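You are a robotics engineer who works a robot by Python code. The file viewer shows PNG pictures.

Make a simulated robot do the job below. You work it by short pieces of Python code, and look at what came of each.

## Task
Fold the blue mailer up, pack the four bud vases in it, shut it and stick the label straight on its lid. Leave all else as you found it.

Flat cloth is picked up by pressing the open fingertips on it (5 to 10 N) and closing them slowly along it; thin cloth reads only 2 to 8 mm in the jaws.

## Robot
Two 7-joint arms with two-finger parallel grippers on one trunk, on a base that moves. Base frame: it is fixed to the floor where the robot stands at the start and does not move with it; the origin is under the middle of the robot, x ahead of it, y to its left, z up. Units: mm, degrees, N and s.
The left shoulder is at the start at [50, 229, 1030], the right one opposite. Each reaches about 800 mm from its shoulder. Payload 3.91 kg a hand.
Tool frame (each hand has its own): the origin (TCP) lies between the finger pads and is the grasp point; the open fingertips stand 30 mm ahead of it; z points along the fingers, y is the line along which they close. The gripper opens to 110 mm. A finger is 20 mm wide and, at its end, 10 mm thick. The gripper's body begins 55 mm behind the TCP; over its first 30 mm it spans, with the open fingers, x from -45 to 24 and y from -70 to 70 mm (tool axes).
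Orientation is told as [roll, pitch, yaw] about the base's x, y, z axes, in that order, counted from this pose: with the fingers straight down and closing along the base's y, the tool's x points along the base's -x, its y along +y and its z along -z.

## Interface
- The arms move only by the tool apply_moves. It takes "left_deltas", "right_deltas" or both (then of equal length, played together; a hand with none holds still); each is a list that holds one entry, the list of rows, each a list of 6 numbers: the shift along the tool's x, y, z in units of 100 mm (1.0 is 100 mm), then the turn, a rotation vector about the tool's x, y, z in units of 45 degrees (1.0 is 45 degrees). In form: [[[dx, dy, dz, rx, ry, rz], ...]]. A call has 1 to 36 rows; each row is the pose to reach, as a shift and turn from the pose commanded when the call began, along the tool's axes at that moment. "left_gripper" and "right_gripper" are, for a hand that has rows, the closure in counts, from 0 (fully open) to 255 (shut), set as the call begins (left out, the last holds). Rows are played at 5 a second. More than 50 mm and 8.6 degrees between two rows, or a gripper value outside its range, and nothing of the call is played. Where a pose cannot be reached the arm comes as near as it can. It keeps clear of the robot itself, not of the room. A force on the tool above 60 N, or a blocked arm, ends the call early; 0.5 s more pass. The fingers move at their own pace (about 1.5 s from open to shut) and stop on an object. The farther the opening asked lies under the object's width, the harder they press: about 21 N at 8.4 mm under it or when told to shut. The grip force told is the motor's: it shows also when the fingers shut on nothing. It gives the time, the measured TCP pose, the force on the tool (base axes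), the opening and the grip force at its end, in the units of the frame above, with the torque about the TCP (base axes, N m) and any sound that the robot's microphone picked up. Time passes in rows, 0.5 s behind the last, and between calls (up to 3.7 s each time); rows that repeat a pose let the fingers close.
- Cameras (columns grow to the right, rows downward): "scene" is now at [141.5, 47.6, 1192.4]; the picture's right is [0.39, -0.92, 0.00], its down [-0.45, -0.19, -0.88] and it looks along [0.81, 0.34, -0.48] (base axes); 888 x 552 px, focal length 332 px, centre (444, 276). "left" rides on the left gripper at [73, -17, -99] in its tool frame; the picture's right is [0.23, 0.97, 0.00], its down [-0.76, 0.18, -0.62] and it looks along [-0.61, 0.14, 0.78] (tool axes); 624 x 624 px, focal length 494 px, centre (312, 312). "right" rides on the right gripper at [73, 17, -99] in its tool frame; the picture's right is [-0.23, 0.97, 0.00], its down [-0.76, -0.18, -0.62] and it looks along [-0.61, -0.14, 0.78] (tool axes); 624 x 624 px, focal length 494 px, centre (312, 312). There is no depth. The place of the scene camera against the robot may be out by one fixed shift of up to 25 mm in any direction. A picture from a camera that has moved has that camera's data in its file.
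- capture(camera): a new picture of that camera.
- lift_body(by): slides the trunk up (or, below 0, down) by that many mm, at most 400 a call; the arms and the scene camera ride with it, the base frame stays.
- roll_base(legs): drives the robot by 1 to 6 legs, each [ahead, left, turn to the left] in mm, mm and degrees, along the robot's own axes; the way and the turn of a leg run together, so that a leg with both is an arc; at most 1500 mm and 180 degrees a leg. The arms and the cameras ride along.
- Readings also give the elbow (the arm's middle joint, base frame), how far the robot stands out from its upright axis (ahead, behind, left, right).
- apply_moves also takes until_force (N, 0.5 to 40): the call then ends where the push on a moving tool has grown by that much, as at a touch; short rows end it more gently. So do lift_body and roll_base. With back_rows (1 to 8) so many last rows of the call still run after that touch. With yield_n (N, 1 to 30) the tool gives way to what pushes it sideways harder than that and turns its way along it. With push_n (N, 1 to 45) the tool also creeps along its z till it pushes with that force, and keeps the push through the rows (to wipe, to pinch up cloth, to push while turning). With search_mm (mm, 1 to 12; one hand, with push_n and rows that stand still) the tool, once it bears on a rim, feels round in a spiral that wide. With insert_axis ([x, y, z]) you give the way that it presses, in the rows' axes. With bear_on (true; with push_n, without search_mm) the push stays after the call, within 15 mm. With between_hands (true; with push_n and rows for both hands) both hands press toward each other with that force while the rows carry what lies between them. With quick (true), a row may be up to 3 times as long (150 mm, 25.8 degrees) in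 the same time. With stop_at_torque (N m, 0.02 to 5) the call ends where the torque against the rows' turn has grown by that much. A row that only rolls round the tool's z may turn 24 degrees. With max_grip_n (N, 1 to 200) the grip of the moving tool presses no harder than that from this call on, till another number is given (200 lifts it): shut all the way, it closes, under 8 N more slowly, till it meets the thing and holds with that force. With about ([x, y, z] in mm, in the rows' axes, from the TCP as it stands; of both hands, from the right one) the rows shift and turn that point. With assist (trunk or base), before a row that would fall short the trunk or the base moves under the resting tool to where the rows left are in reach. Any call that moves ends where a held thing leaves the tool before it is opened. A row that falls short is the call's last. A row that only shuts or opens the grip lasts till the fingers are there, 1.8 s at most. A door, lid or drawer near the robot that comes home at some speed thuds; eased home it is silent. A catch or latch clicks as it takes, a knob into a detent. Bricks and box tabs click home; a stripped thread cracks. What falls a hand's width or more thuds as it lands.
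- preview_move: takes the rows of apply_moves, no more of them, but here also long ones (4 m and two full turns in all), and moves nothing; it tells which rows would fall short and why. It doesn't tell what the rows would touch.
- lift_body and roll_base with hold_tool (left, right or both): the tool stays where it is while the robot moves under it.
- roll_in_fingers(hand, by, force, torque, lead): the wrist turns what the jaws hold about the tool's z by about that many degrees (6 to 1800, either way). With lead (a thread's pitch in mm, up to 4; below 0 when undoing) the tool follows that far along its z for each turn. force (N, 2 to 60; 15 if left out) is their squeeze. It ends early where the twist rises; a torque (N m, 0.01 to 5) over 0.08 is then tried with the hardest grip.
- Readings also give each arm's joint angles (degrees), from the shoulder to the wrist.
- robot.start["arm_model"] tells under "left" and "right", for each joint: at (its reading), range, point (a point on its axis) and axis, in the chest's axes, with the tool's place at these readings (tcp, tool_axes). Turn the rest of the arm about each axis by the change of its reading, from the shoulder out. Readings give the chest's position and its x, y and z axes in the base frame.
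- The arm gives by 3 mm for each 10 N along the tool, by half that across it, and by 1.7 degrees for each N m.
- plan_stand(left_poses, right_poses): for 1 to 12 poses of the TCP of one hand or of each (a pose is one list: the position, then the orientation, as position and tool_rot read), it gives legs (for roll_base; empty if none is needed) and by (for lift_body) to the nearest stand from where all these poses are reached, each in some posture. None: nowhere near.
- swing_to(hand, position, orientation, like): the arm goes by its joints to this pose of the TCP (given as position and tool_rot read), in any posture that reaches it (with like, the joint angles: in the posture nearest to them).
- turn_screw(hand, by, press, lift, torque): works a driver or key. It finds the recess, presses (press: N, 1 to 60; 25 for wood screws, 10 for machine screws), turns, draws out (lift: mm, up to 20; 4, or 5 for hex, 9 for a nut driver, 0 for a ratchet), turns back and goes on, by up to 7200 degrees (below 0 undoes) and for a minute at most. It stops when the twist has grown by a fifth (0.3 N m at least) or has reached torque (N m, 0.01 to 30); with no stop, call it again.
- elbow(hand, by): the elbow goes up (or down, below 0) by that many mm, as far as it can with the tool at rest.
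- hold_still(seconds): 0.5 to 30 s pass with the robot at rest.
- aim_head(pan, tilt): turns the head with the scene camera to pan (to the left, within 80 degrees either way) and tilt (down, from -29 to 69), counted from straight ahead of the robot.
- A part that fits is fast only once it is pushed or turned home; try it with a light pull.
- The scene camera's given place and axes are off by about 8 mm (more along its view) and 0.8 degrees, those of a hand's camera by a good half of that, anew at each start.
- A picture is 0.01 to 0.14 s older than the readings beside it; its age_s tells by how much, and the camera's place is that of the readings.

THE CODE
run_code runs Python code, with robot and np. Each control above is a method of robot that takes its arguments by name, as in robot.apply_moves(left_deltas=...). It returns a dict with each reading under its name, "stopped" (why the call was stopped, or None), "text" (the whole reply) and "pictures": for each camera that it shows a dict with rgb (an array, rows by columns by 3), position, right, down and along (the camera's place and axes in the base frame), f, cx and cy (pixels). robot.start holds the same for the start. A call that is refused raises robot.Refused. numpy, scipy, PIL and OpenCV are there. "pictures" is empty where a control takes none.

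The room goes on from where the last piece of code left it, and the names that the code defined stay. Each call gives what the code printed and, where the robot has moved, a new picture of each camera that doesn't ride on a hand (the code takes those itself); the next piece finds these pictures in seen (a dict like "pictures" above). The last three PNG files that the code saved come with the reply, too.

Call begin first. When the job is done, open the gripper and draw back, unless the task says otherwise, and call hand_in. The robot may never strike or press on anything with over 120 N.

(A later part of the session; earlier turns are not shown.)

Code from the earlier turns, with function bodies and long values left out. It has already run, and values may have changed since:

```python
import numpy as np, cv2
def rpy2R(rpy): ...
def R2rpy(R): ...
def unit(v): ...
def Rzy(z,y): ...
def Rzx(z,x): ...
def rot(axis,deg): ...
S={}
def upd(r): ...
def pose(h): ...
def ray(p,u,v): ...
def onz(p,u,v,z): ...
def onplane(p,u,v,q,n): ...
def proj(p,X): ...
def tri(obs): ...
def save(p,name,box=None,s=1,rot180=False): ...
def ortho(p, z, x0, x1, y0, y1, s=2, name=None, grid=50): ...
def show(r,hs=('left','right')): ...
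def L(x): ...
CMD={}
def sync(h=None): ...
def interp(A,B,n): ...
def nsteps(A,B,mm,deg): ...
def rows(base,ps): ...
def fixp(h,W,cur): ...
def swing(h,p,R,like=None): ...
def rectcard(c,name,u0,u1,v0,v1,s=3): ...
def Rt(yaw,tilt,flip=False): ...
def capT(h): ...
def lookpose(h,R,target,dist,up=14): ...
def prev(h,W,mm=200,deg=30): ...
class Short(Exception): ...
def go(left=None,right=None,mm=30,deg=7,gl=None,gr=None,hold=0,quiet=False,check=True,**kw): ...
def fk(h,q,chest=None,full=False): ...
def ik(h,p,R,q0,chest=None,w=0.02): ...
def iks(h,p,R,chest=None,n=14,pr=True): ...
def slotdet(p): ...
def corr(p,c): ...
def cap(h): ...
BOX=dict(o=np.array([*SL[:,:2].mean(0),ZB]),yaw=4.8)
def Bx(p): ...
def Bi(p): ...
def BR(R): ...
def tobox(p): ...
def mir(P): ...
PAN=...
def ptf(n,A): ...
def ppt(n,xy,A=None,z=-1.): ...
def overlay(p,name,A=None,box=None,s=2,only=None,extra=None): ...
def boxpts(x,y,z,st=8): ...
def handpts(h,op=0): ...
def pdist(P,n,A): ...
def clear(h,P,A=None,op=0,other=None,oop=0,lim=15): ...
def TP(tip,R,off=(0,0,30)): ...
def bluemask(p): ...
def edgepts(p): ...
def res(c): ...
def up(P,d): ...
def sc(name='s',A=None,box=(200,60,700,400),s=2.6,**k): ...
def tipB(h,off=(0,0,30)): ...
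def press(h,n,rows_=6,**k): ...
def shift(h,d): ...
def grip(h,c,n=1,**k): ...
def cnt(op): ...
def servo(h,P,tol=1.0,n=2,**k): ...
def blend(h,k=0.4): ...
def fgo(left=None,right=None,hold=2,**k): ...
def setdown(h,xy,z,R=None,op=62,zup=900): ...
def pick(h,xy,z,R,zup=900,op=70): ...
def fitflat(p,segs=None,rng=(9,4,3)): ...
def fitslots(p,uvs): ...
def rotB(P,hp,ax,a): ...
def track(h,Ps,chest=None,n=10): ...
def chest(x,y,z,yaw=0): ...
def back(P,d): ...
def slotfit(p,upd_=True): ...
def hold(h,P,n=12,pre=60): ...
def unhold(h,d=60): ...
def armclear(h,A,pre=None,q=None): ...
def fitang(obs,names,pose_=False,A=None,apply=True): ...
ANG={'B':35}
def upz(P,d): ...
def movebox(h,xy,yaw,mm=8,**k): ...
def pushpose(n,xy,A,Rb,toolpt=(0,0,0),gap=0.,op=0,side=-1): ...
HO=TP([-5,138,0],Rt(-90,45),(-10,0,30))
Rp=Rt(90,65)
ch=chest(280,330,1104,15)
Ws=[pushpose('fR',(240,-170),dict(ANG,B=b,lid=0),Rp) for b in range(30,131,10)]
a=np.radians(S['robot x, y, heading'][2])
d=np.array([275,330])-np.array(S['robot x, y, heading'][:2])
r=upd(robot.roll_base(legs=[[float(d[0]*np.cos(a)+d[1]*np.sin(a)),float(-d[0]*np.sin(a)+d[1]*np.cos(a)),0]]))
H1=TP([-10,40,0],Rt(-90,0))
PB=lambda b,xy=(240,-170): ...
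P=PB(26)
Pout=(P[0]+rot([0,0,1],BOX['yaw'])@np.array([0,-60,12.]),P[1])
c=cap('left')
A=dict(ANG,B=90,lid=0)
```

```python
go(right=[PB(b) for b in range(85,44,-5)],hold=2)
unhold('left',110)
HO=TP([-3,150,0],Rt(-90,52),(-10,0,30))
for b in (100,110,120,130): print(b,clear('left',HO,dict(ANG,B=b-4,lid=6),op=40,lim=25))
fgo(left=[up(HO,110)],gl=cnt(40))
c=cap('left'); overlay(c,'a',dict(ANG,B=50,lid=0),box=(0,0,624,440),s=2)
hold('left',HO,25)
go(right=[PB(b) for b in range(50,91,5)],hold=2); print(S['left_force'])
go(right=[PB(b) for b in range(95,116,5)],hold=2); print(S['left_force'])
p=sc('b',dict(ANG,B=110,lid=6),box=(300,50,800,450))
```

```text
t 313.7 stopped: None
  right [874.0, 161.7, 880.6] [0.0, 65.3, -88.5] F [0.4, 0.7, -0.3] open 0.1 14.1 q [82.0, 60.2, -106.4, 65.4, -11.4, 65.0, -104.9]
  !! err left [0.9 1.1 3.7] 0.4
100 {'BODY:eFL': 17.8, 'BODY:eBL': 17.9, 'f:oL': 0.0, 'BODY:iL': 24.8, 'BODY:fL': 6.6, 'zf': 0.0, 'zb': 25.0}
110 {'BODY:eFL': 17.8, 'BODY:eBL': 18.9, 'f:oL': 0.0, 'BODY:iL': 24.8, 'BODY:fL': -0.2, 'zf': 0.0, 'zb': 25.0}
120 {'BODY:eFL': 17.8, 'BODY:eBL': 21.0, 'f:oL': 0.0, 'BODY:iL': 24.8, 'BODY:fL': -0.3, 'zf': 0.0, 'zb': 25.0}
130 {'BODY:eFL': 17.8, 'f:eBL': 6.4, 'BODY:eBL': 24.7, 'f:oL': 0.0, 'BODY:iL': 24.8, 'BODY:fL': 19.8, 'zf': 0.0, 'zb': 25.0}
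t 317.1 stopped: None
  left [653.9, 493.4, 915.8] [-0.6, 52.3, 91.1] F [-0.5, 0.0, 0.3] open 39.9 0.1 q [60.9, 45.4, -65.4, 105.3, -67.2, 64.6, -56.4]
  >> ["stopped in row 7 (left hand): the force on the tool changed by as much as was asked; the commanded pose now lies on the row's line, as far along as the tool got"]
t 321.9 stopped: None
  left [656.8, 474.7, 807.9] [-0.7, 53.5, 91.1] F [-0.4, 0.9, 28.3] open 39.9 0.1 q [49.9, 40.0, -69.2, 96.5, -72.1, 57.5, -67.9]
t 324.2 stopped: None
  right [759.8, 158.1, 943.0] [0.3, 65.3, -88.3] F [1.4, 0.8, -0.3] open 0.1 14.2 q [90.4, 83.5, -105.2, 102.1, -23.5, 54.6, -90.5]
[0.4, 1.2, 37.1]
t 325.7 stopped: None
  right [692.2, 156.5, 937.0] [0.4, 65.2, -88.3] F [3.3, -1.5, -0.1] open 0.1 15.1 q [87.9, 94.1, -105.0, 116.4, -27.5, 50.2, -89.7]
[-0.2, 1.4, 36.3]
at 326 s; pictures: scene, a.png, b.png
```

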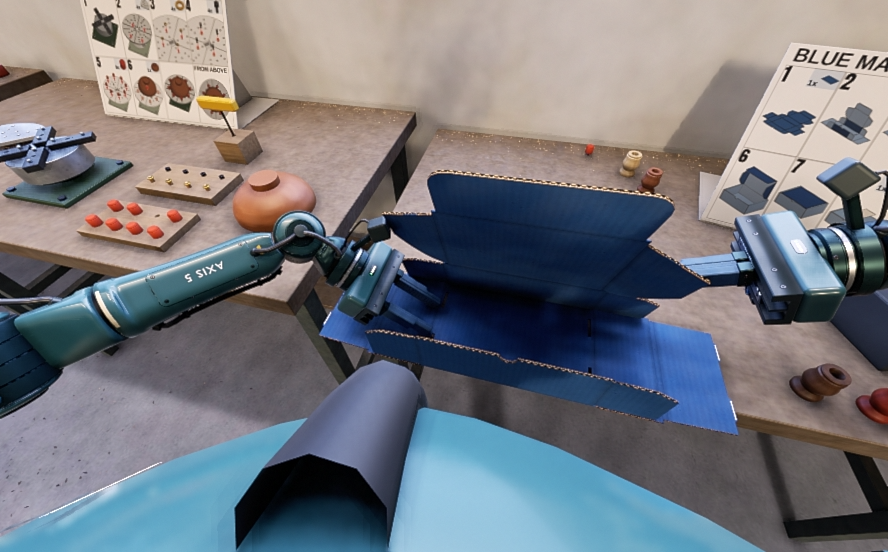

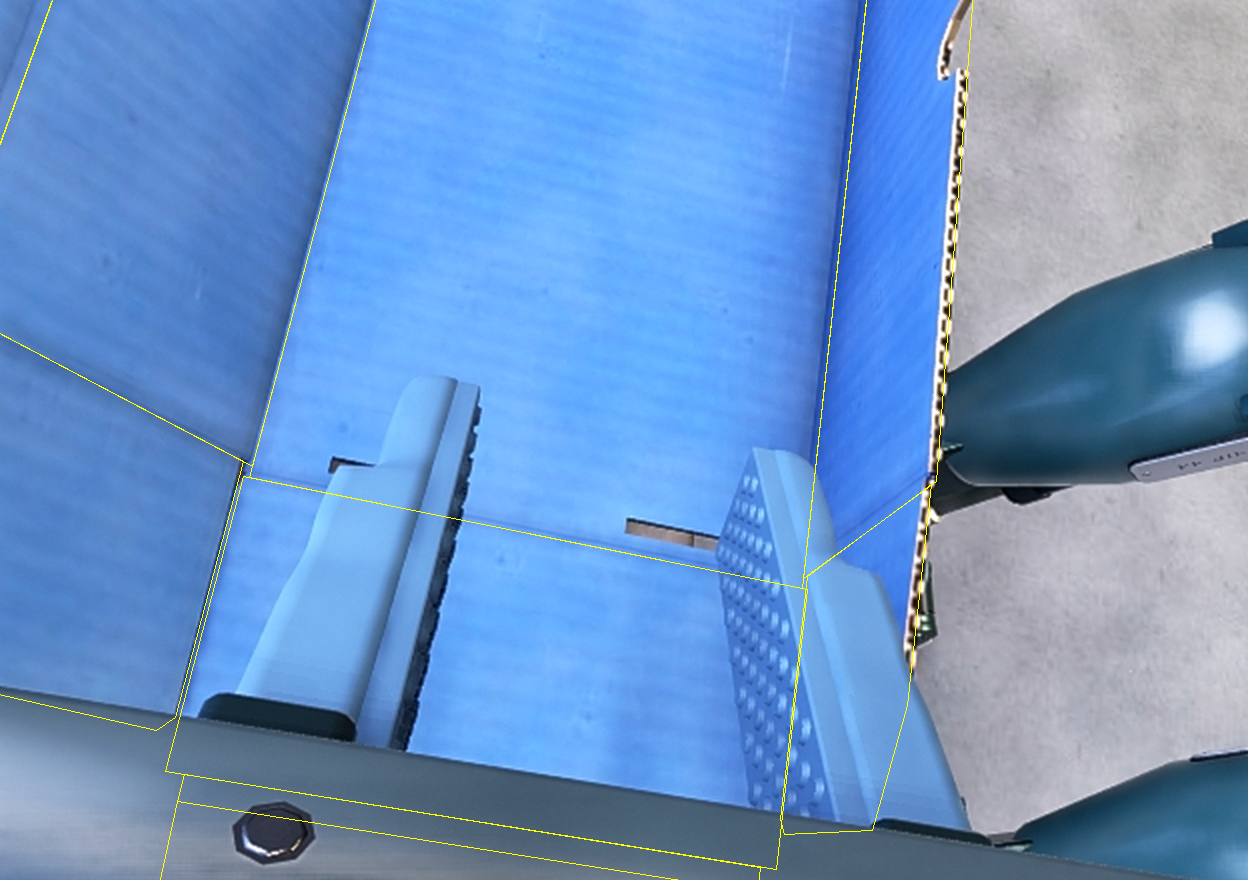

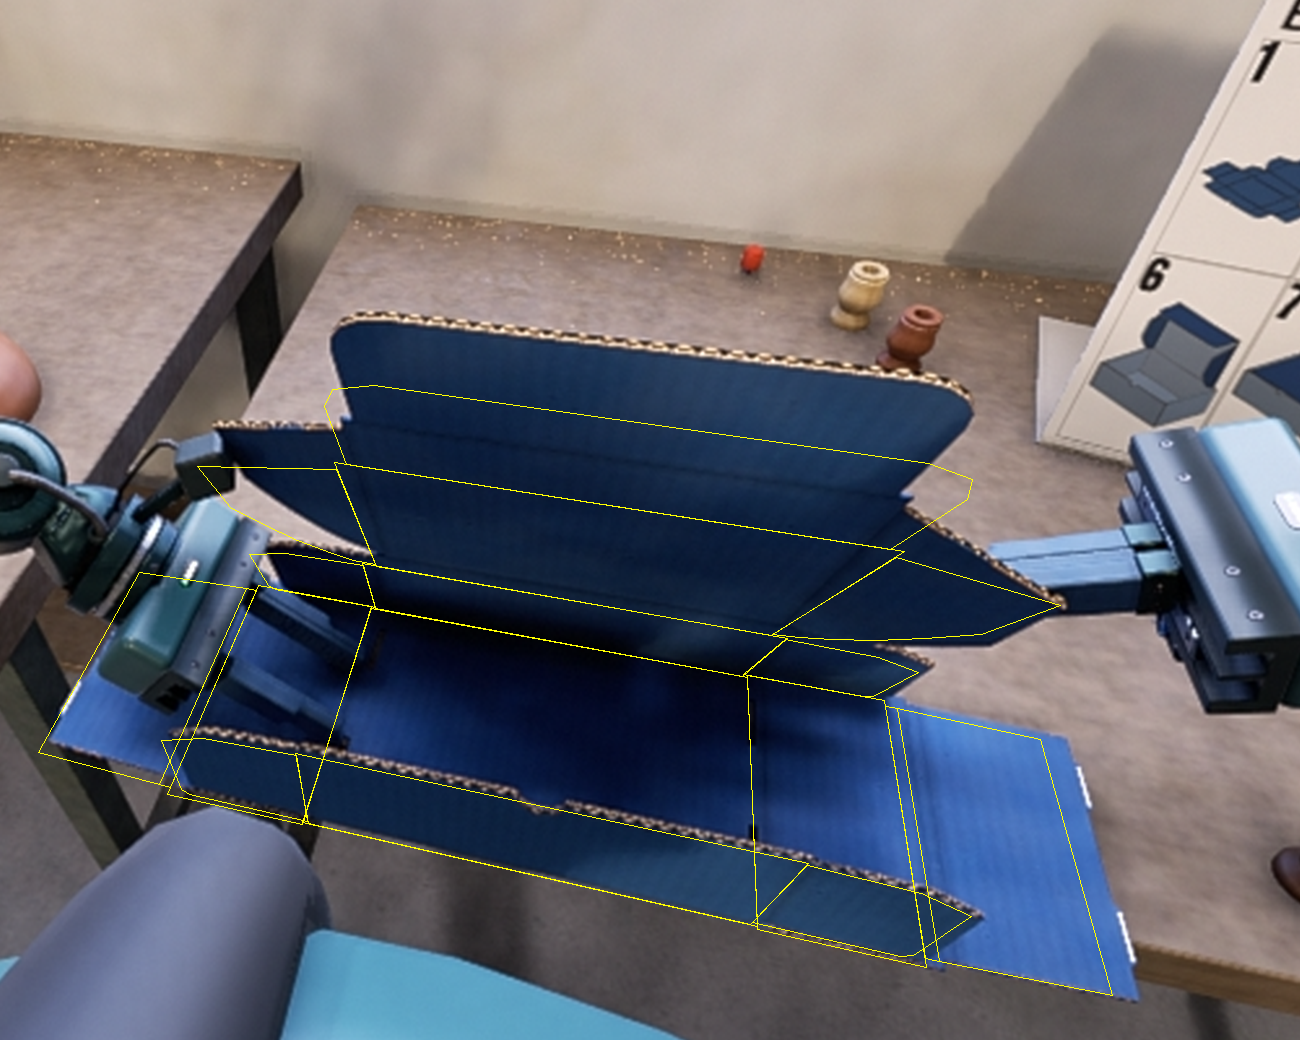

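```python
go(right=[PB(b) for b in range(110,59,-5)],hold=2)
unhold('left',100)
fgo(left=[lookpose('left',Rt(-90,65),Bx([50,100,70]),340)],right=[shift('right',[0,-70,0])])
c=cap('left'); overlay(c,'a',dict(ANG,B=70,lid=0),box=(0,0,624,440),s=2)
c2=cap('right'); overlay(c2,'b',dict(ANG,B=70,lid=0),box=(0,0,624,440),s=2)
```

```text
t 328.4 stopped: None
  right [841.9, 160.0, 910.4] [0.2, 65.2, -88.3] F [-0.6, -0.1, -0.4] open 0.1 14.4 q [86.1, 67.8, -106.3, 78.2, -15.3, 61.0, -99.8]
  !! err left [ -0.8  -0.3 -12.8] 1.8
t 332.8 stopped: None
  left [722.1, 591.1, 999.3] [-0.5, 64.9, 89.8] F [0.4, -0.4, -0.4] open 39.6 0.0 q [65.6, 40.9, -53.6, 77.0, -50.3, 85.1, -72.1]
  right [844.4, 91.4, 910.7] [-0.1, 65.3, -88.7] F [0.1, 0.0, -0.6] open 0.1 14.5 q [84.1, 71.4, -104.5, 70.2, -15.4, 71.7, -103.5]
at 333 s; pictures: scene, a.png, b.png
```

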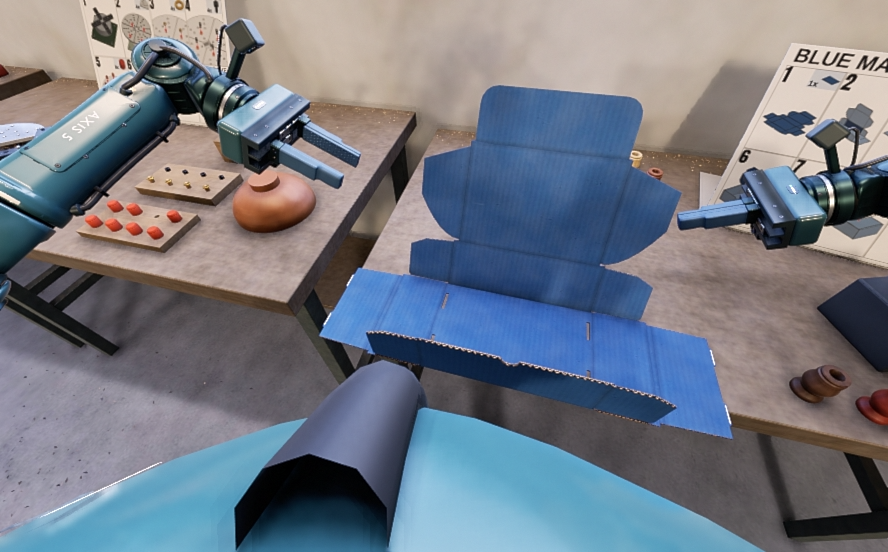

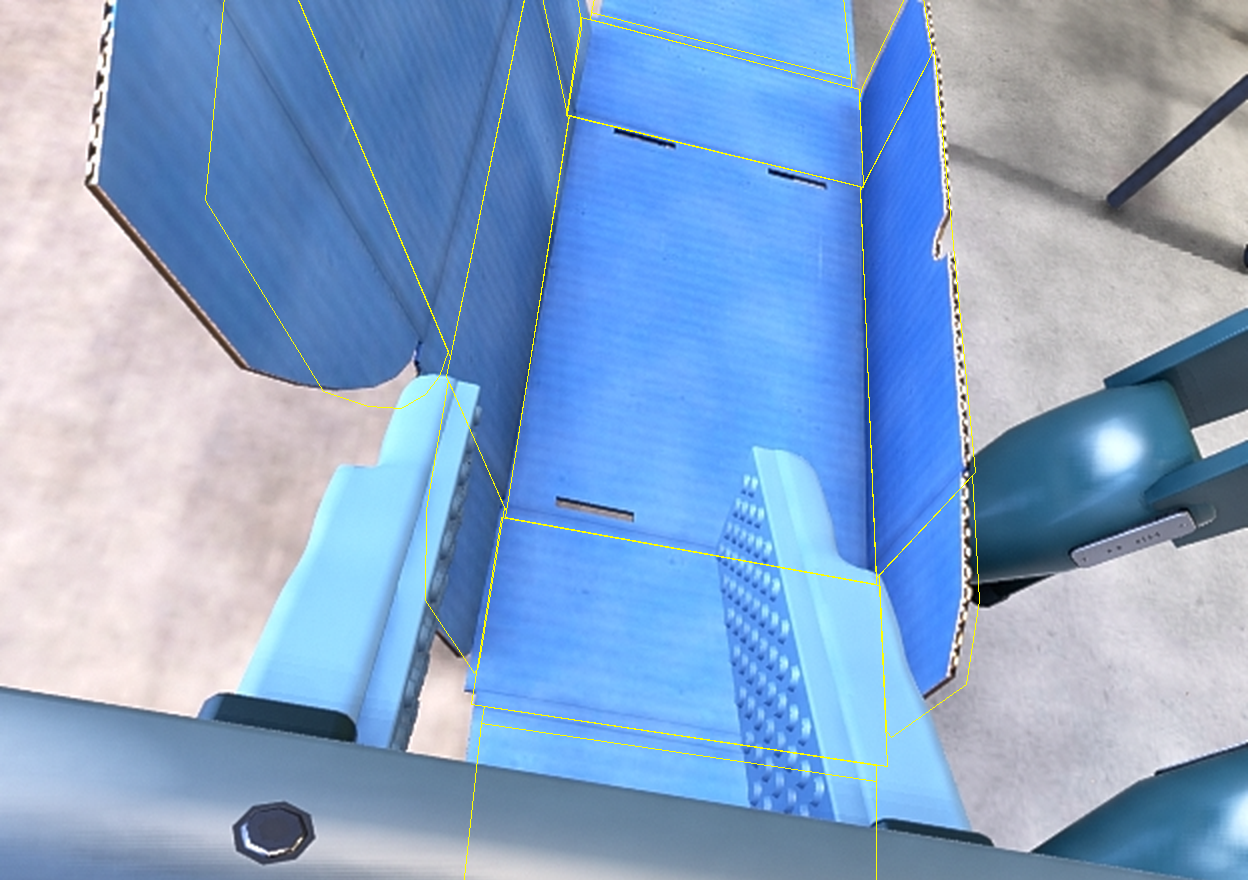

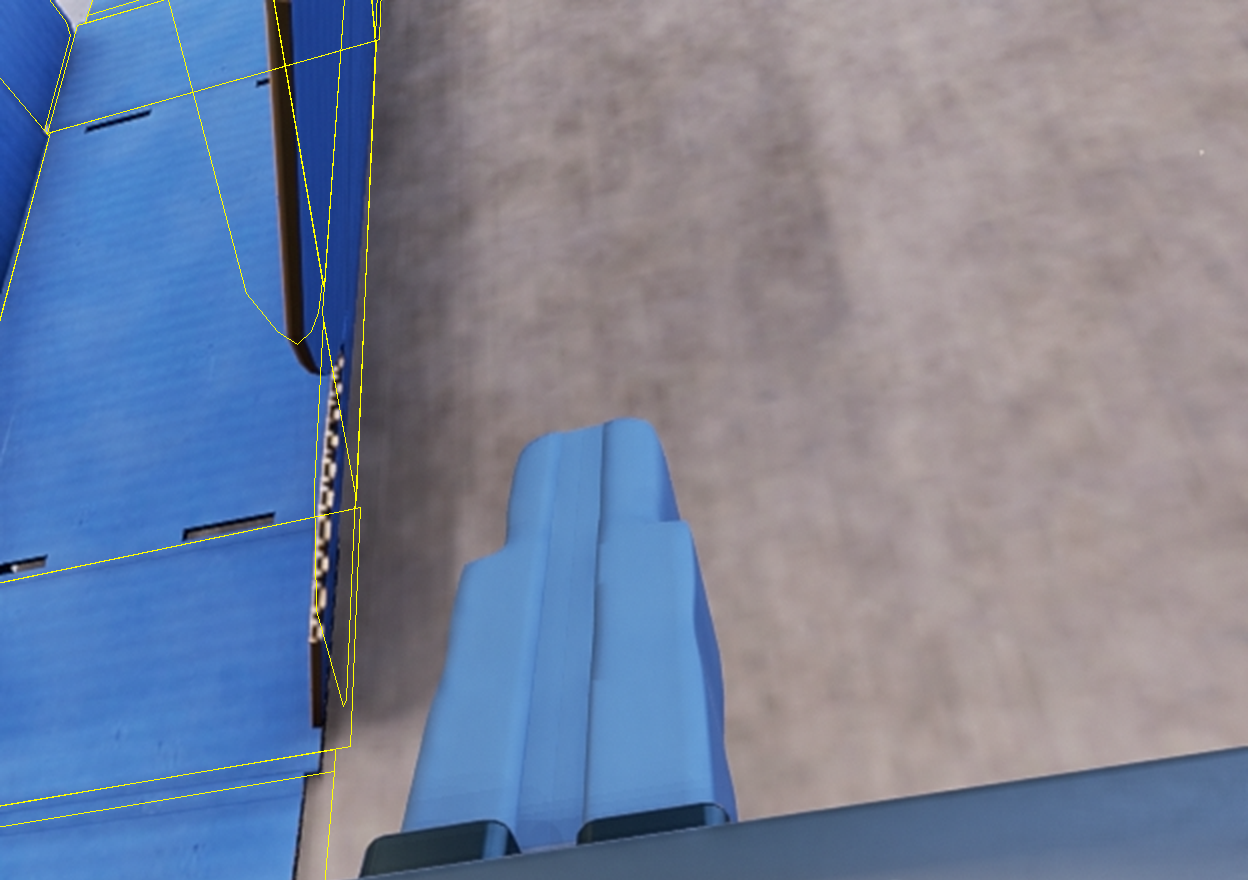

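```python
h2=lambda u,v:(u/2,v/2)
ob=[(c,'base',(40.6,112),h2(595,509)),(c,'base',(40.6,-112),h2(645,138)),(c,'base',(-40.6,-112),h2(797,179)),(c2,'base',(40.6,-112),h2(228,526)),(c2,'base',(-40.6,112),h2(118,121)),
    (c,'fL',(274,176.5),h2(91,183)),(c,'fL',(220,176.5),h2(246,368)),(c,'B',(155,115.5),h2(419,365))]
ANG.update(B=64,lid=0); fitang(ob,['B','lid'],pose_=True)
Rp=Rt(100,65)
PB=lambda b,xy=(240,-146): pushpose('fR',xy,dict(ANG,B=b,lid=0,fR=0),Rp)
HO=TP([-3,174,0],Rt(-90,50),(-10,0,30))
for b in (60,100,110,120,130,135): print(b,clear('left',HO,dict(ANG,B=b-6,lid=7),op=40,lim=22),clear('right',PB(b),dict(ANG,B=b,lid=0),lim=22))
```

```text
{'B': 63.2, 'lid': -0.2, 'x': 660.5, 'y': 323.5, 'yaw': -0.1} res [ 0.1  1.   2.1  0.3  2.8 -0.1  3.6  0.6  3.7  0.8 -0.4 -0.2  2.   1.4
 -0.7 -1.2]
60 {'f:oL': 0.0, 'zf': 0.0, 'zb': 28.0} {'f:fR': 0.3, 'BODY:fR': 10.0, 'zf': 107.5, 'zb': 112.0}
100 {'f:oL': 0.0, 'BODY:fL': 16.3, 'zf': 0.0, 'zb': 28.0} {'f:lid': 8.8, 'f:fR': 0.5, 'BODY:fR': 17.9, 'zf': 141.1, 'zb': 145.0}
110 {'f:oL': 0.0, 'BODY:fL': 11.1, 'zf': 0.0, 'zb': 28.0} {'f:lid': 10.2, 'f:fR': 0.5, 'BODY:fR': 21.8, 'zf': 137.9, 'zb': 142.0}
120 {'f:oL': 0.0, 'BODY:fL': 10.9, 'zf': 0.0, 'zb': 28.0} {'f:fR': 0.5, 'zf': 130.6, 'zb': 135.0}
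130 {'f:oL': 0.0, 'zf': 0.0, 'zb': 28.0} {'f:fR': 0.5, 'zf': 118.9, 'zb': 123.0}
135 {'f:eBL': 8.4, 'f:oL': 0.0, 'zf': 0.0, 'zb': 28.0} {'f:fR': 0.5, 'zf': 111.4, 'zb': 116.0}
at 333 s; pictures: none, as the robot has not moved
```

```python
hold('left',HO,16,pre=100)
P=PB(52)
fgo(right=[(P[0]+np.array([0,-60,0]),P[1]),P],mm=15)
go(right=[PB(b) for b in range(55,101,5)],hold=1); print(S['left_force'])
go(right=[PB(b) for b in range(104,129,4)],hold=4); print(S['left_force'])
p=sc('a',dict(ANG,B=123,lid=8),box=(300,50,800,450))
go(right=[PB(b) for b in range(125,74,-5)],hold=2)
fgo(right=[shift('right',[0,-90,0])])
fgo(right=[lookpose('right',Rt(90,70),Bx([40,-115,60]),330)])
c2=cap('right'); overlay(c2,'b',dict(ANG,B=86,lid=0),box=(0,0,624,440),s=2)
```

```text
>> ["stopped in row 8 (left hand): the force on the tool changed by as much as was asked; the commanded pose now lies on the row's line, as far along as the tool got"]
t 339.2 stopped: None
  left [659.3, 501.6, 809.2] [-0.4, 50.9, 89.6] F [0.3, 0.5, 19.3] open 39.6 0.0 q [50.7, 41.3, -67.7, 94.5, -71.8, 62.7, -70.5]
t 341.9 stopped: None
  right [856.0, 177.2, 894.2] [-0.2, 65.0, -79.9] F [0.2, 1.0, 0.5] open 0.1 14.0 q [82.8, 58.6, -104.6, 65.7, -15.1, 71.3, -104.3]
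t 344.3 stopped: None
  right [727.4, 175.5, 944.0] [0.4, 64.9, -79.8] F [1.1, 0.9, -0.3] open 0.1 14.4 q [92.6, 82.8, -107.1, 105.7, -24.7, 58.2, -91.6]
[-0.7, 0.1, 23.9]
t 346.6 stopped: None
  right [657.1, 176.7, 925.7] [0.3, 65.0, -80.0] F [0.7, -1.3, 0.6] open 0.1 14.5 q [88.7, 92.3, -108.1, 119.9, -28.9, 52.3, -92.5]
[-0.6, 0.1, 24.1]
t 349.3 stopped: None
  right [797.7, 178.7, 932.4] [0.1, 65.1, -80.0] F [-0.2, 0.6, -0.1] open 0.1 14.6 q [87.0, 70.7, -103.7, 86.8, -20.2, 64.0, -97.1]
t 350.5 stopped: None
  right [798.5, 86.3, 932.9] [0.2, 65.1, -79.9] F [0.3, 0.0, -0.6] open 0.1 14.5 q [84.7, 76.7, -101.6, 77.7, -20.3, 77.8, -102.8]
t 351.9 stopped: None
  right [712.7, 40.4, 967.0] [0.0, 70.0, -90.3] F [-0.1, -0.7, 0.0] open 0.1 14.8 q [84.1, 100.5, -98.7, 98.9, -17.9, 72.4, -99.3]
at 352 s; pictures: scene, a.png, b.png
```

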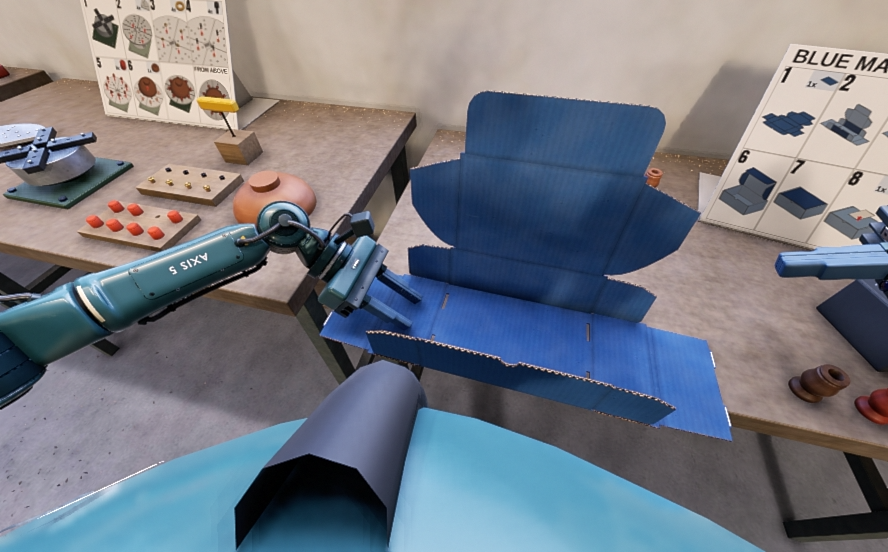

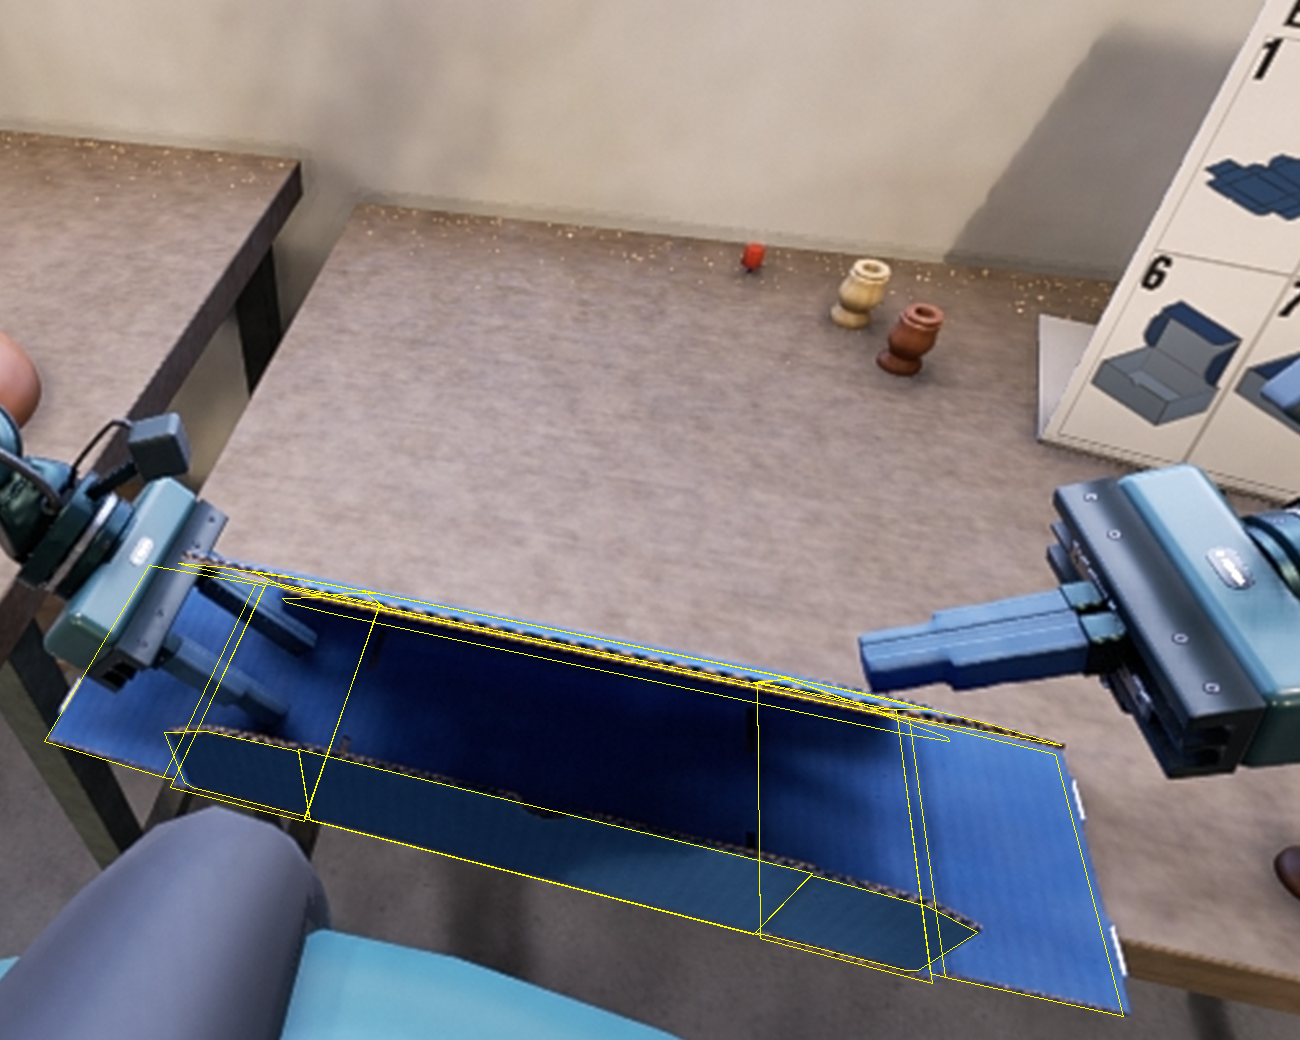

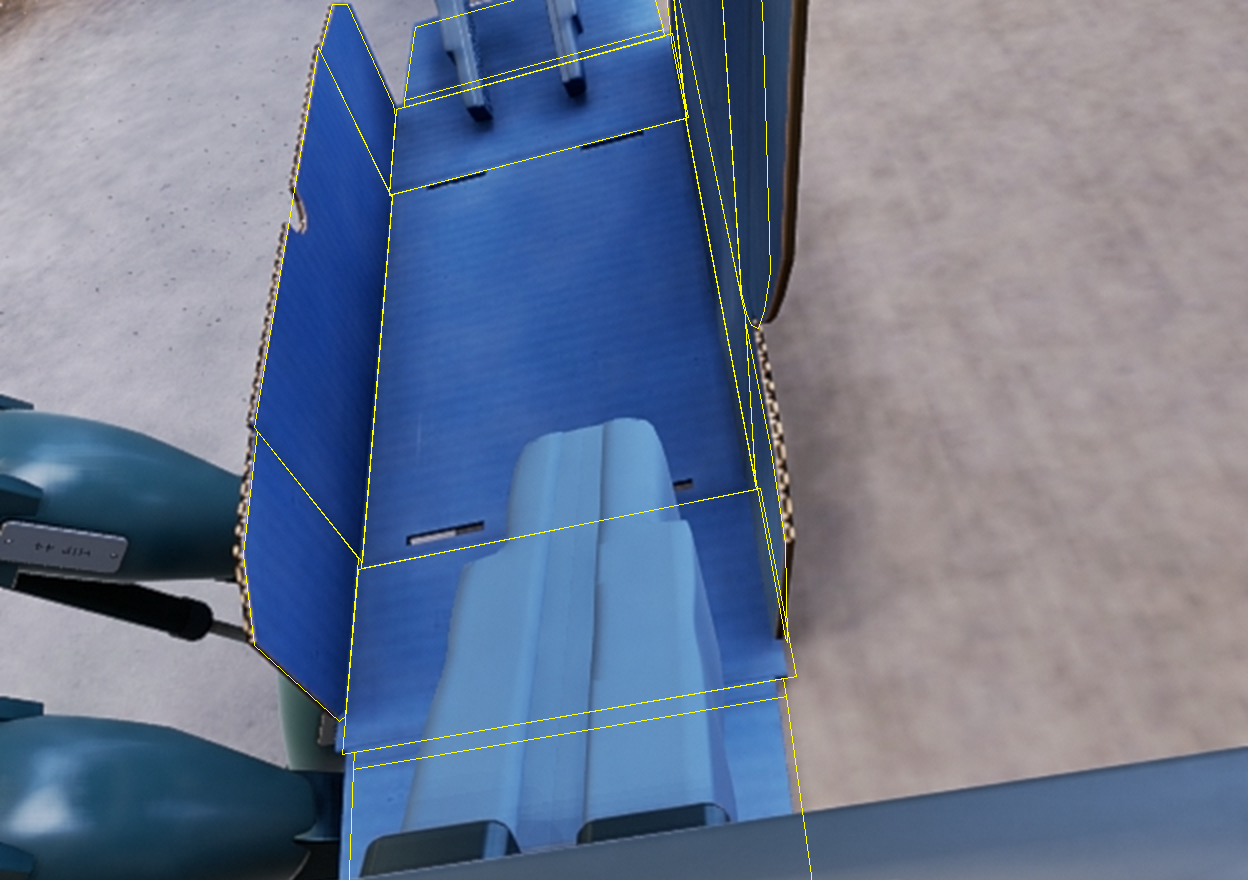

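```python
ANG.update(B=83,lid=0)
def fitFB(c2,uv):
    keys=[('base',(-40.6,-112)),('base',(-40.6,112)),('base',(40.6,112)),('B',(155,-115.5)),('eBR',(138,-188)),('F',(-155,-115.5)),('eFR',(-138,-188))]
    fitang([(c2,n,xy,h2(*u)) for (n,xy),u in zip(keys,uv) if u],['B','F'],pose_=True)
fitFB(c2,[(445,533),(457,180),(613,139),(760,326),(791,543),(252,427),(250,643)])
view=CMD['right']
P=PB(72)
fgo(right=[(P[0]+np.array([0,-80,0]),P[1]),P],mm=20)
go(right=[PB(b) for b in list(range(75,121,5))+[124,128,131,134]],hold=4); print(S['left_force'])
go(right=[PB(b) for b in range(130,74,-5)],hold=2)
fgo(right=[shift('right',[0,-90,0]),view])
c2=cap('right'); overlay(c2,'b',dict(ANG,B=88,lid=0),box=(0,0,624,440),s=2)
```

```text
{'B': 81.0, 'F': 90.9, 'x': 658.8, 'y': 324.2, 'yaw': -0.6} res [-0.2  1.7  0.4  2.   0.3  2.8 -0.6 -5.2  0.6  0.2  0.1 -0.9 -0.4 -0.4]
t 354.3 stopped: None
  right [801.9, 175.8, 928.8] [0.2, 65.4, -80.6] F [0.8, 0.2, -0.3] open 0.1 14.6 q [83.5, 70.5, -100.3, 85.7, -20.9, 64.0, -97.1]
t 358.0 stopped: None
  right [640.4, 178.4, 916.4] [0.5, 64.8, -80.3] F [1.4, 0.9, 0.4] open 0.1 15.3 q [78.5, 94.2, -101.8, 123.0, -29.1, 48.9, -95.2]
[-0.5, 0.8, 23.6]
t 361.1 stopped: None
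  right [795.0, 176.6, 933.1] [0.6, 64.8, -80.3] F [0.5, 0.7, 0.3] open 0.1 14.4 q [83.2, 72.2, -97.9, 88.5, -23.1, 63.7, -94.4]
t 362.9 stopped: None
  right [714.0, 39.8, 967.5] [-0.2, 70.0, -90.1] F [0.0, 0.1, 0.5] open 0.1 14.4 q [79.1, 100.3, -94.2, 98.7, -17.0, 72.4, -100.0]
at 363 s; pictures: scene, b.png
```

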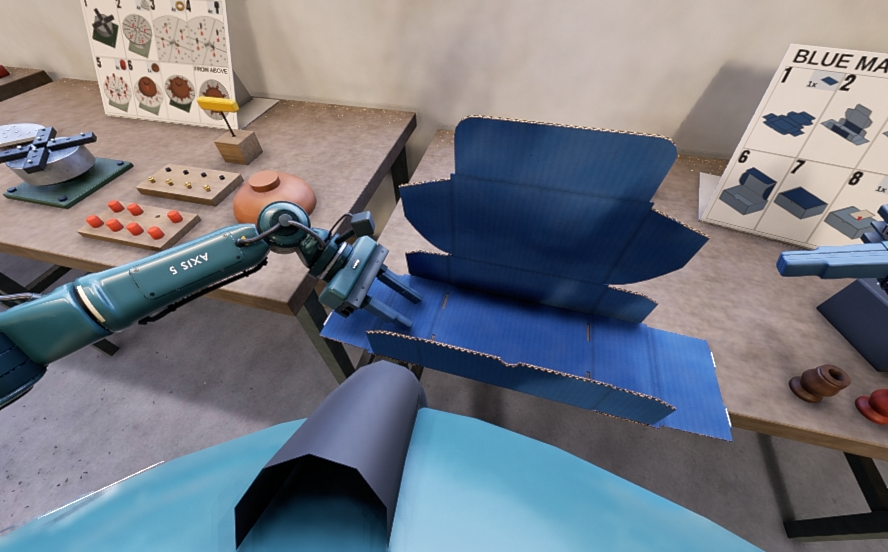

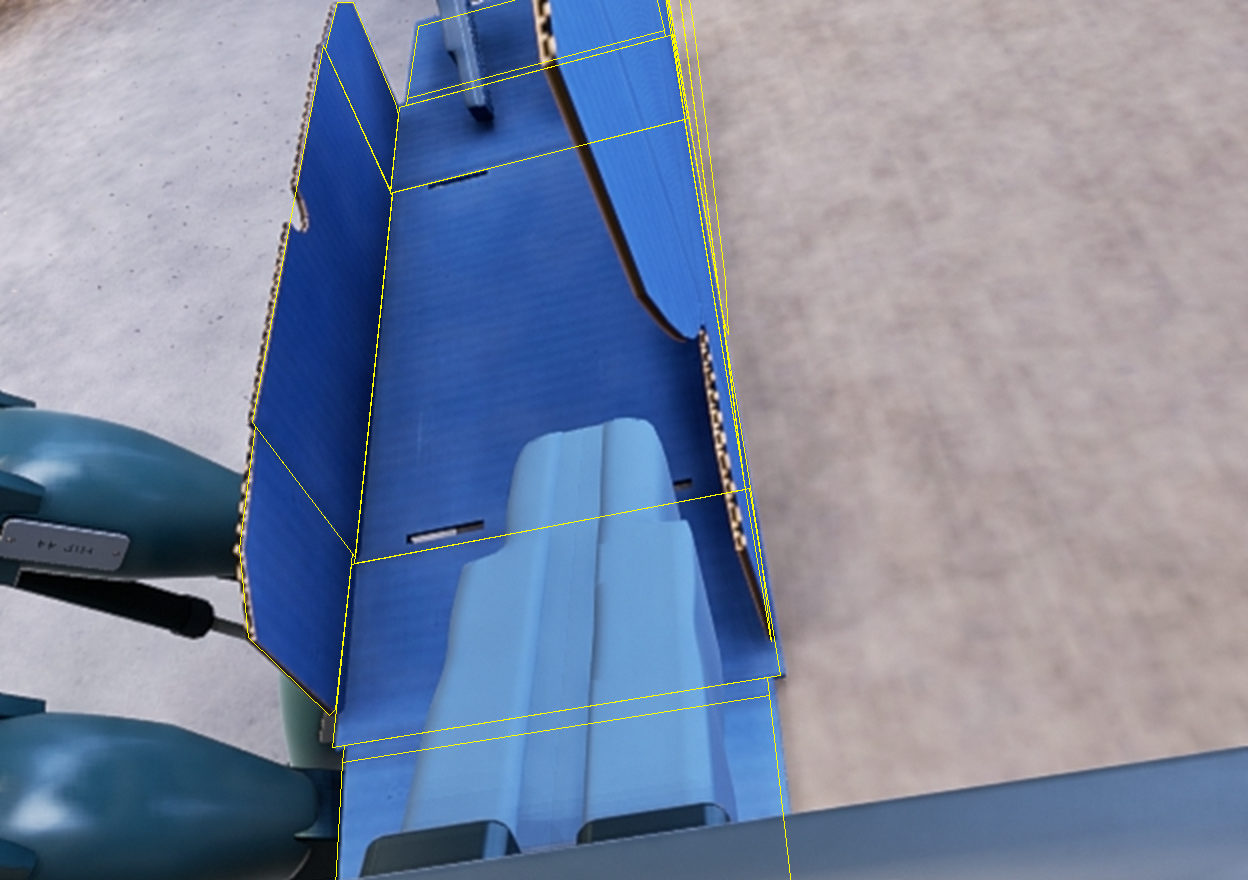

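```python
ANG.update(B=93,lid=3)
fitang([(c2,'B',(155,-115.5),h2(702,329)),(c2,'eBR',(138,-188),h2(739,550)),(c2,'fR',(274,-176.5),h2(545,62)),(c2,'fR',(220,-176.5),h2(641,298))],['B','lid'])
Rq=Rt(80,65)
PBi=lambda b,xy=(255,-146): pushpose('fR',xy,dict(ANG,B=b,lid=0,fR=0),Rq,side=1)
P=PBi(106); print(clear('right',P,lim=25))
fgo(right=[(P[0]+np.array([0,-90,0]),P[1]),P],mm=20)
go(right=[PBi(b) for b in range(100,59,-5)],hold=3)
go(right=[PBi(b) for b in range(65,106,5)],hold=1)
fgo(right=[shift('right',[0,-90,0]),view])
c2=cap('right'); overlay(c2,'b',dict(ANG,B=88,lid=0),box=(0,0,624,440),s=2)
```

```text
{'B': 93.4, 'lid': 3.7} res [-1.4 -1.5 -0.1 -0.4  0.1  3.7  2.1  1.5]
{'BODY:fR': 21.8, 'zf': 143.1, 'zb': 147.0}
t 365.5 stopped: None
  right [667.1, 179.8, 947.3] [0.4, 65.1, -100.2] F [0.2, 0.5, -0.1] open 0.1 14.4 q [71.7, 101.0, -90.9, 131.4, -31.5, 31.4, -80.5]
t 367.9 stopped: None
  right [802.4, 175.6, 946.9] [0.5, 65.0, -100.1] F [-0.6, 0.6, 0.5] open 0.1 15.0 q [71.8, 80.9, -84.3, 102.5, -30.4, 42.1, -79.1]
t 370.2 stopped: None
  right [669.7, 176.9, 947.1] [-0.2, 64.8, -100.9] F [-0.2, 0.9, -0.1] open 0.1 15.1 q [67.6, 100.8, -87.0, 130.8, -30.1, 31.5, -81.3]
t 371.9 stopped: None
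  right [711.7, 40.2, 968.0] [1.0, 69.8, -89.0] F [0.0, -0.5, -0.2] open 0.1 15.0 q [72.3, 100.5, -88.3, 98.9, -15.7, 72.2, -101.2]
at 372 s; pictures: scene, b.png
```

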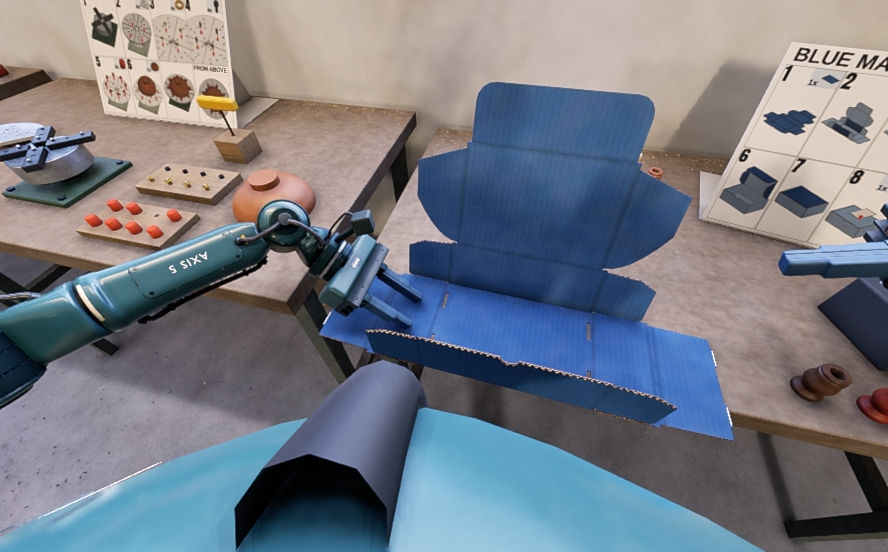

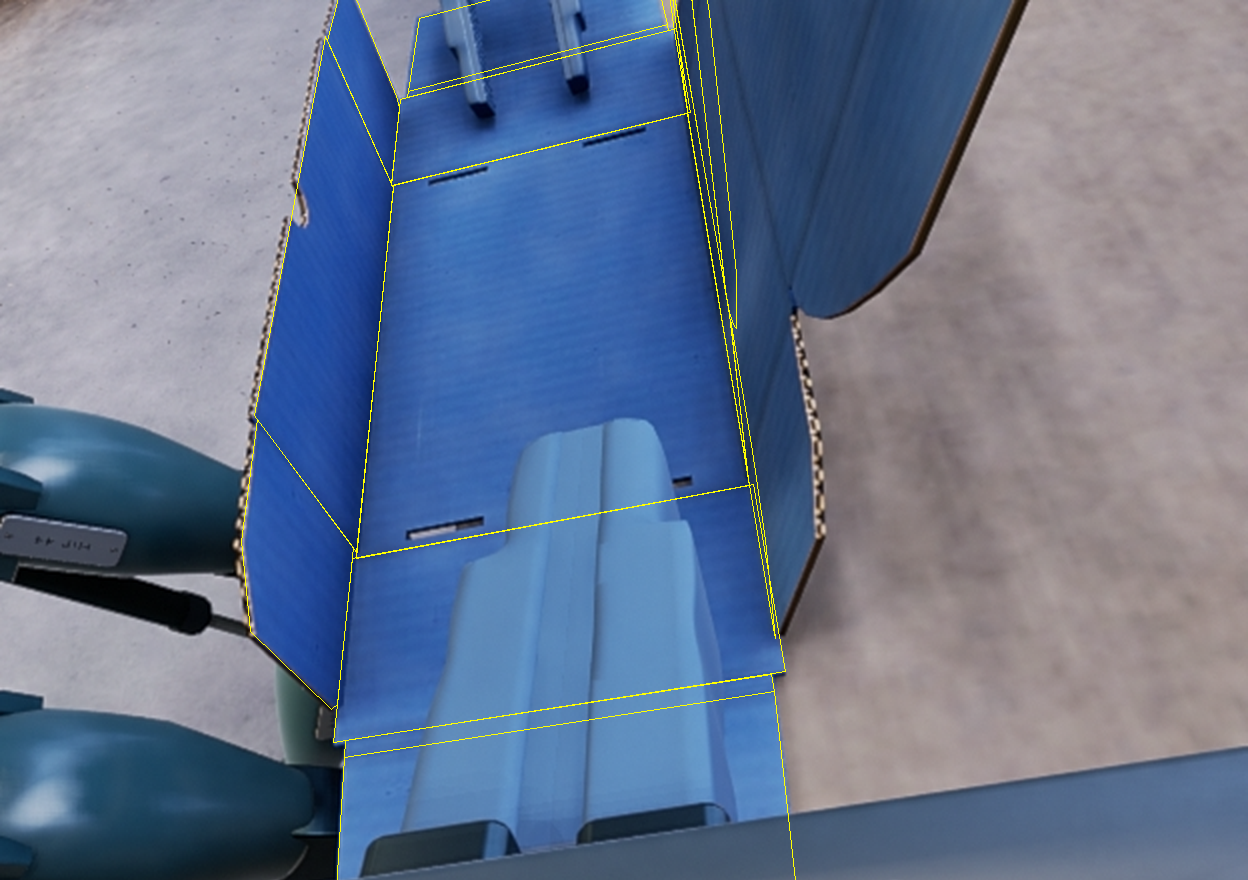

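```python
def fitB(c2,a,b,c_=None,d=None):
    ob=[(c2,'B',(155,-115.5),h2(*a)),(c2,'eBR',(138,-188),h2(*b))]
    if c_: ob.append((c2,'fR',(274,-176.5),h2(*c_)))
    if d: ob.append((c2,'fR',(220,-176.5),h2(*d)))
    fitang(ob,['B','lid'] if (c_ or d) else ['B'])
fitB(c2,(795,312),(821,537),d=(918,254))
def bendB(top,start):
    P=PB(start)
    fgo(right=[(P[0]+np.array([0,-80,0]),P[1]),P],mm=20,quiet=True)
    go(right=[PB(b) for b in list(range(start+4,121,5))+list(np.linspace(122,top,4))],hold=4); print(S['left_force'])
    go(right=[PB(b) for b in range(125,74,-5)],hold=1,quiet=True)
    fgo(right=[shift('right',[0,-90,0]),view],quiet=True)
bendB(131,62)
c2=cap('right'); overlay(c2,'b',dict(ANG,B=88,lid=0),box=(0,0,624,440),s=2)
```

```text
{'B': 73.5, 'lid': -2.5} res [-0.1 -1.3  0.1 -0.3 -0.1  3.1]
t 378.7 stopped: None
  right [647.7, 178.1, 920.2] [-0.6, 65.1, -81.4] F [0.8, -0.5, 0.0] open 0.1 14.9 q [68.0, 93.5, -89.8, 121.9, -27.8, 50.0, -94.1]
[0.0, -0.1, 25.1]
at 383 s; pictures: scene, b.png
```

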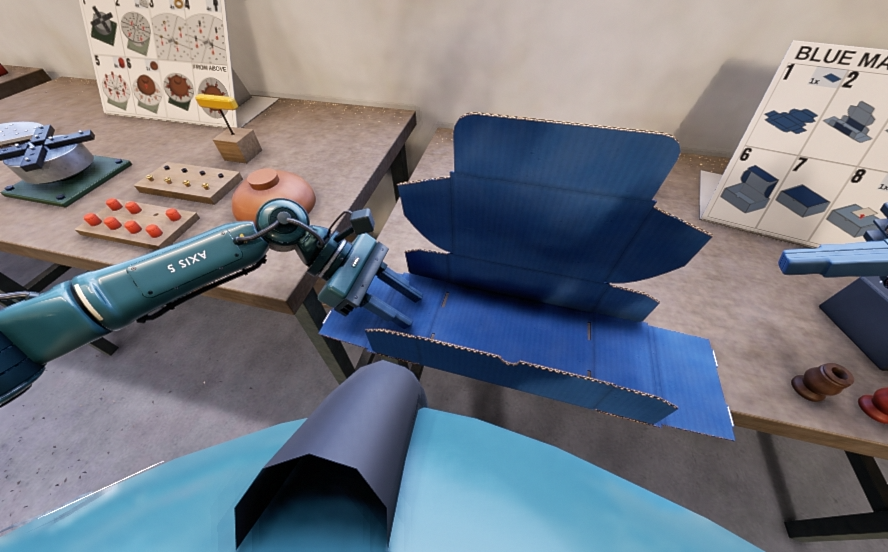

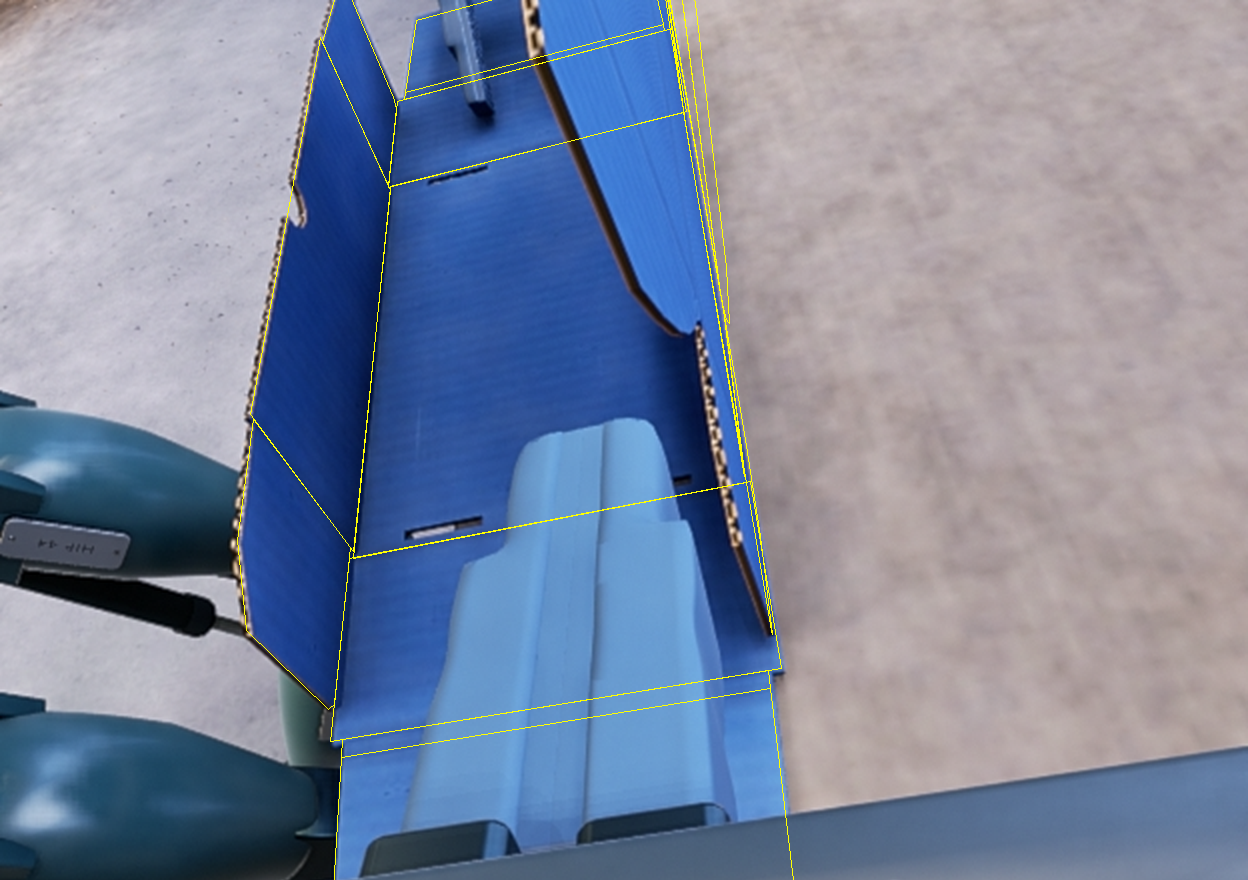

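```python
fitB(c2,(698,326),(736,545),(536,57),(633,288))
def unbendB(lo):
    P=PBi(107)
    fgo(right=[(P[0]+np.array([0,-90,0]),P[1]),P],mm=20,quiet=True)
    go(right=[PBi(b) for b in np.linspace(102,lo,7)],hold=3)
    go(right=[PBi(b) for b in np.linspace(lo+4,107,7)],hold=1,quiet=True)
    fgo(right=[shift('right',[0,-90,0]),view],quiet=True)
unbendB(77)
c2=cap('right'); overlay(c2,'b',dict(ANG,B=88,lid=0),box=(0,0,624,440),s=2)
```

```text
{'B': 94.5, 'lid': 3.0} res [-1.5 -4.1 -0.  -1.9 -0.9 -1.5  2.5  1. ]
t 387.8 stopped: None
  right [756.1, 176.8, 957.8] [0.4, 64.9, -100.3] F [-0.5, 0.4, -0.5] open 0.1 14.5 q [66.0, 88.4, -77.4, 114.0, -33.2, 39.2, -74.3]
at 391 s; pictures: scene, b.png
```

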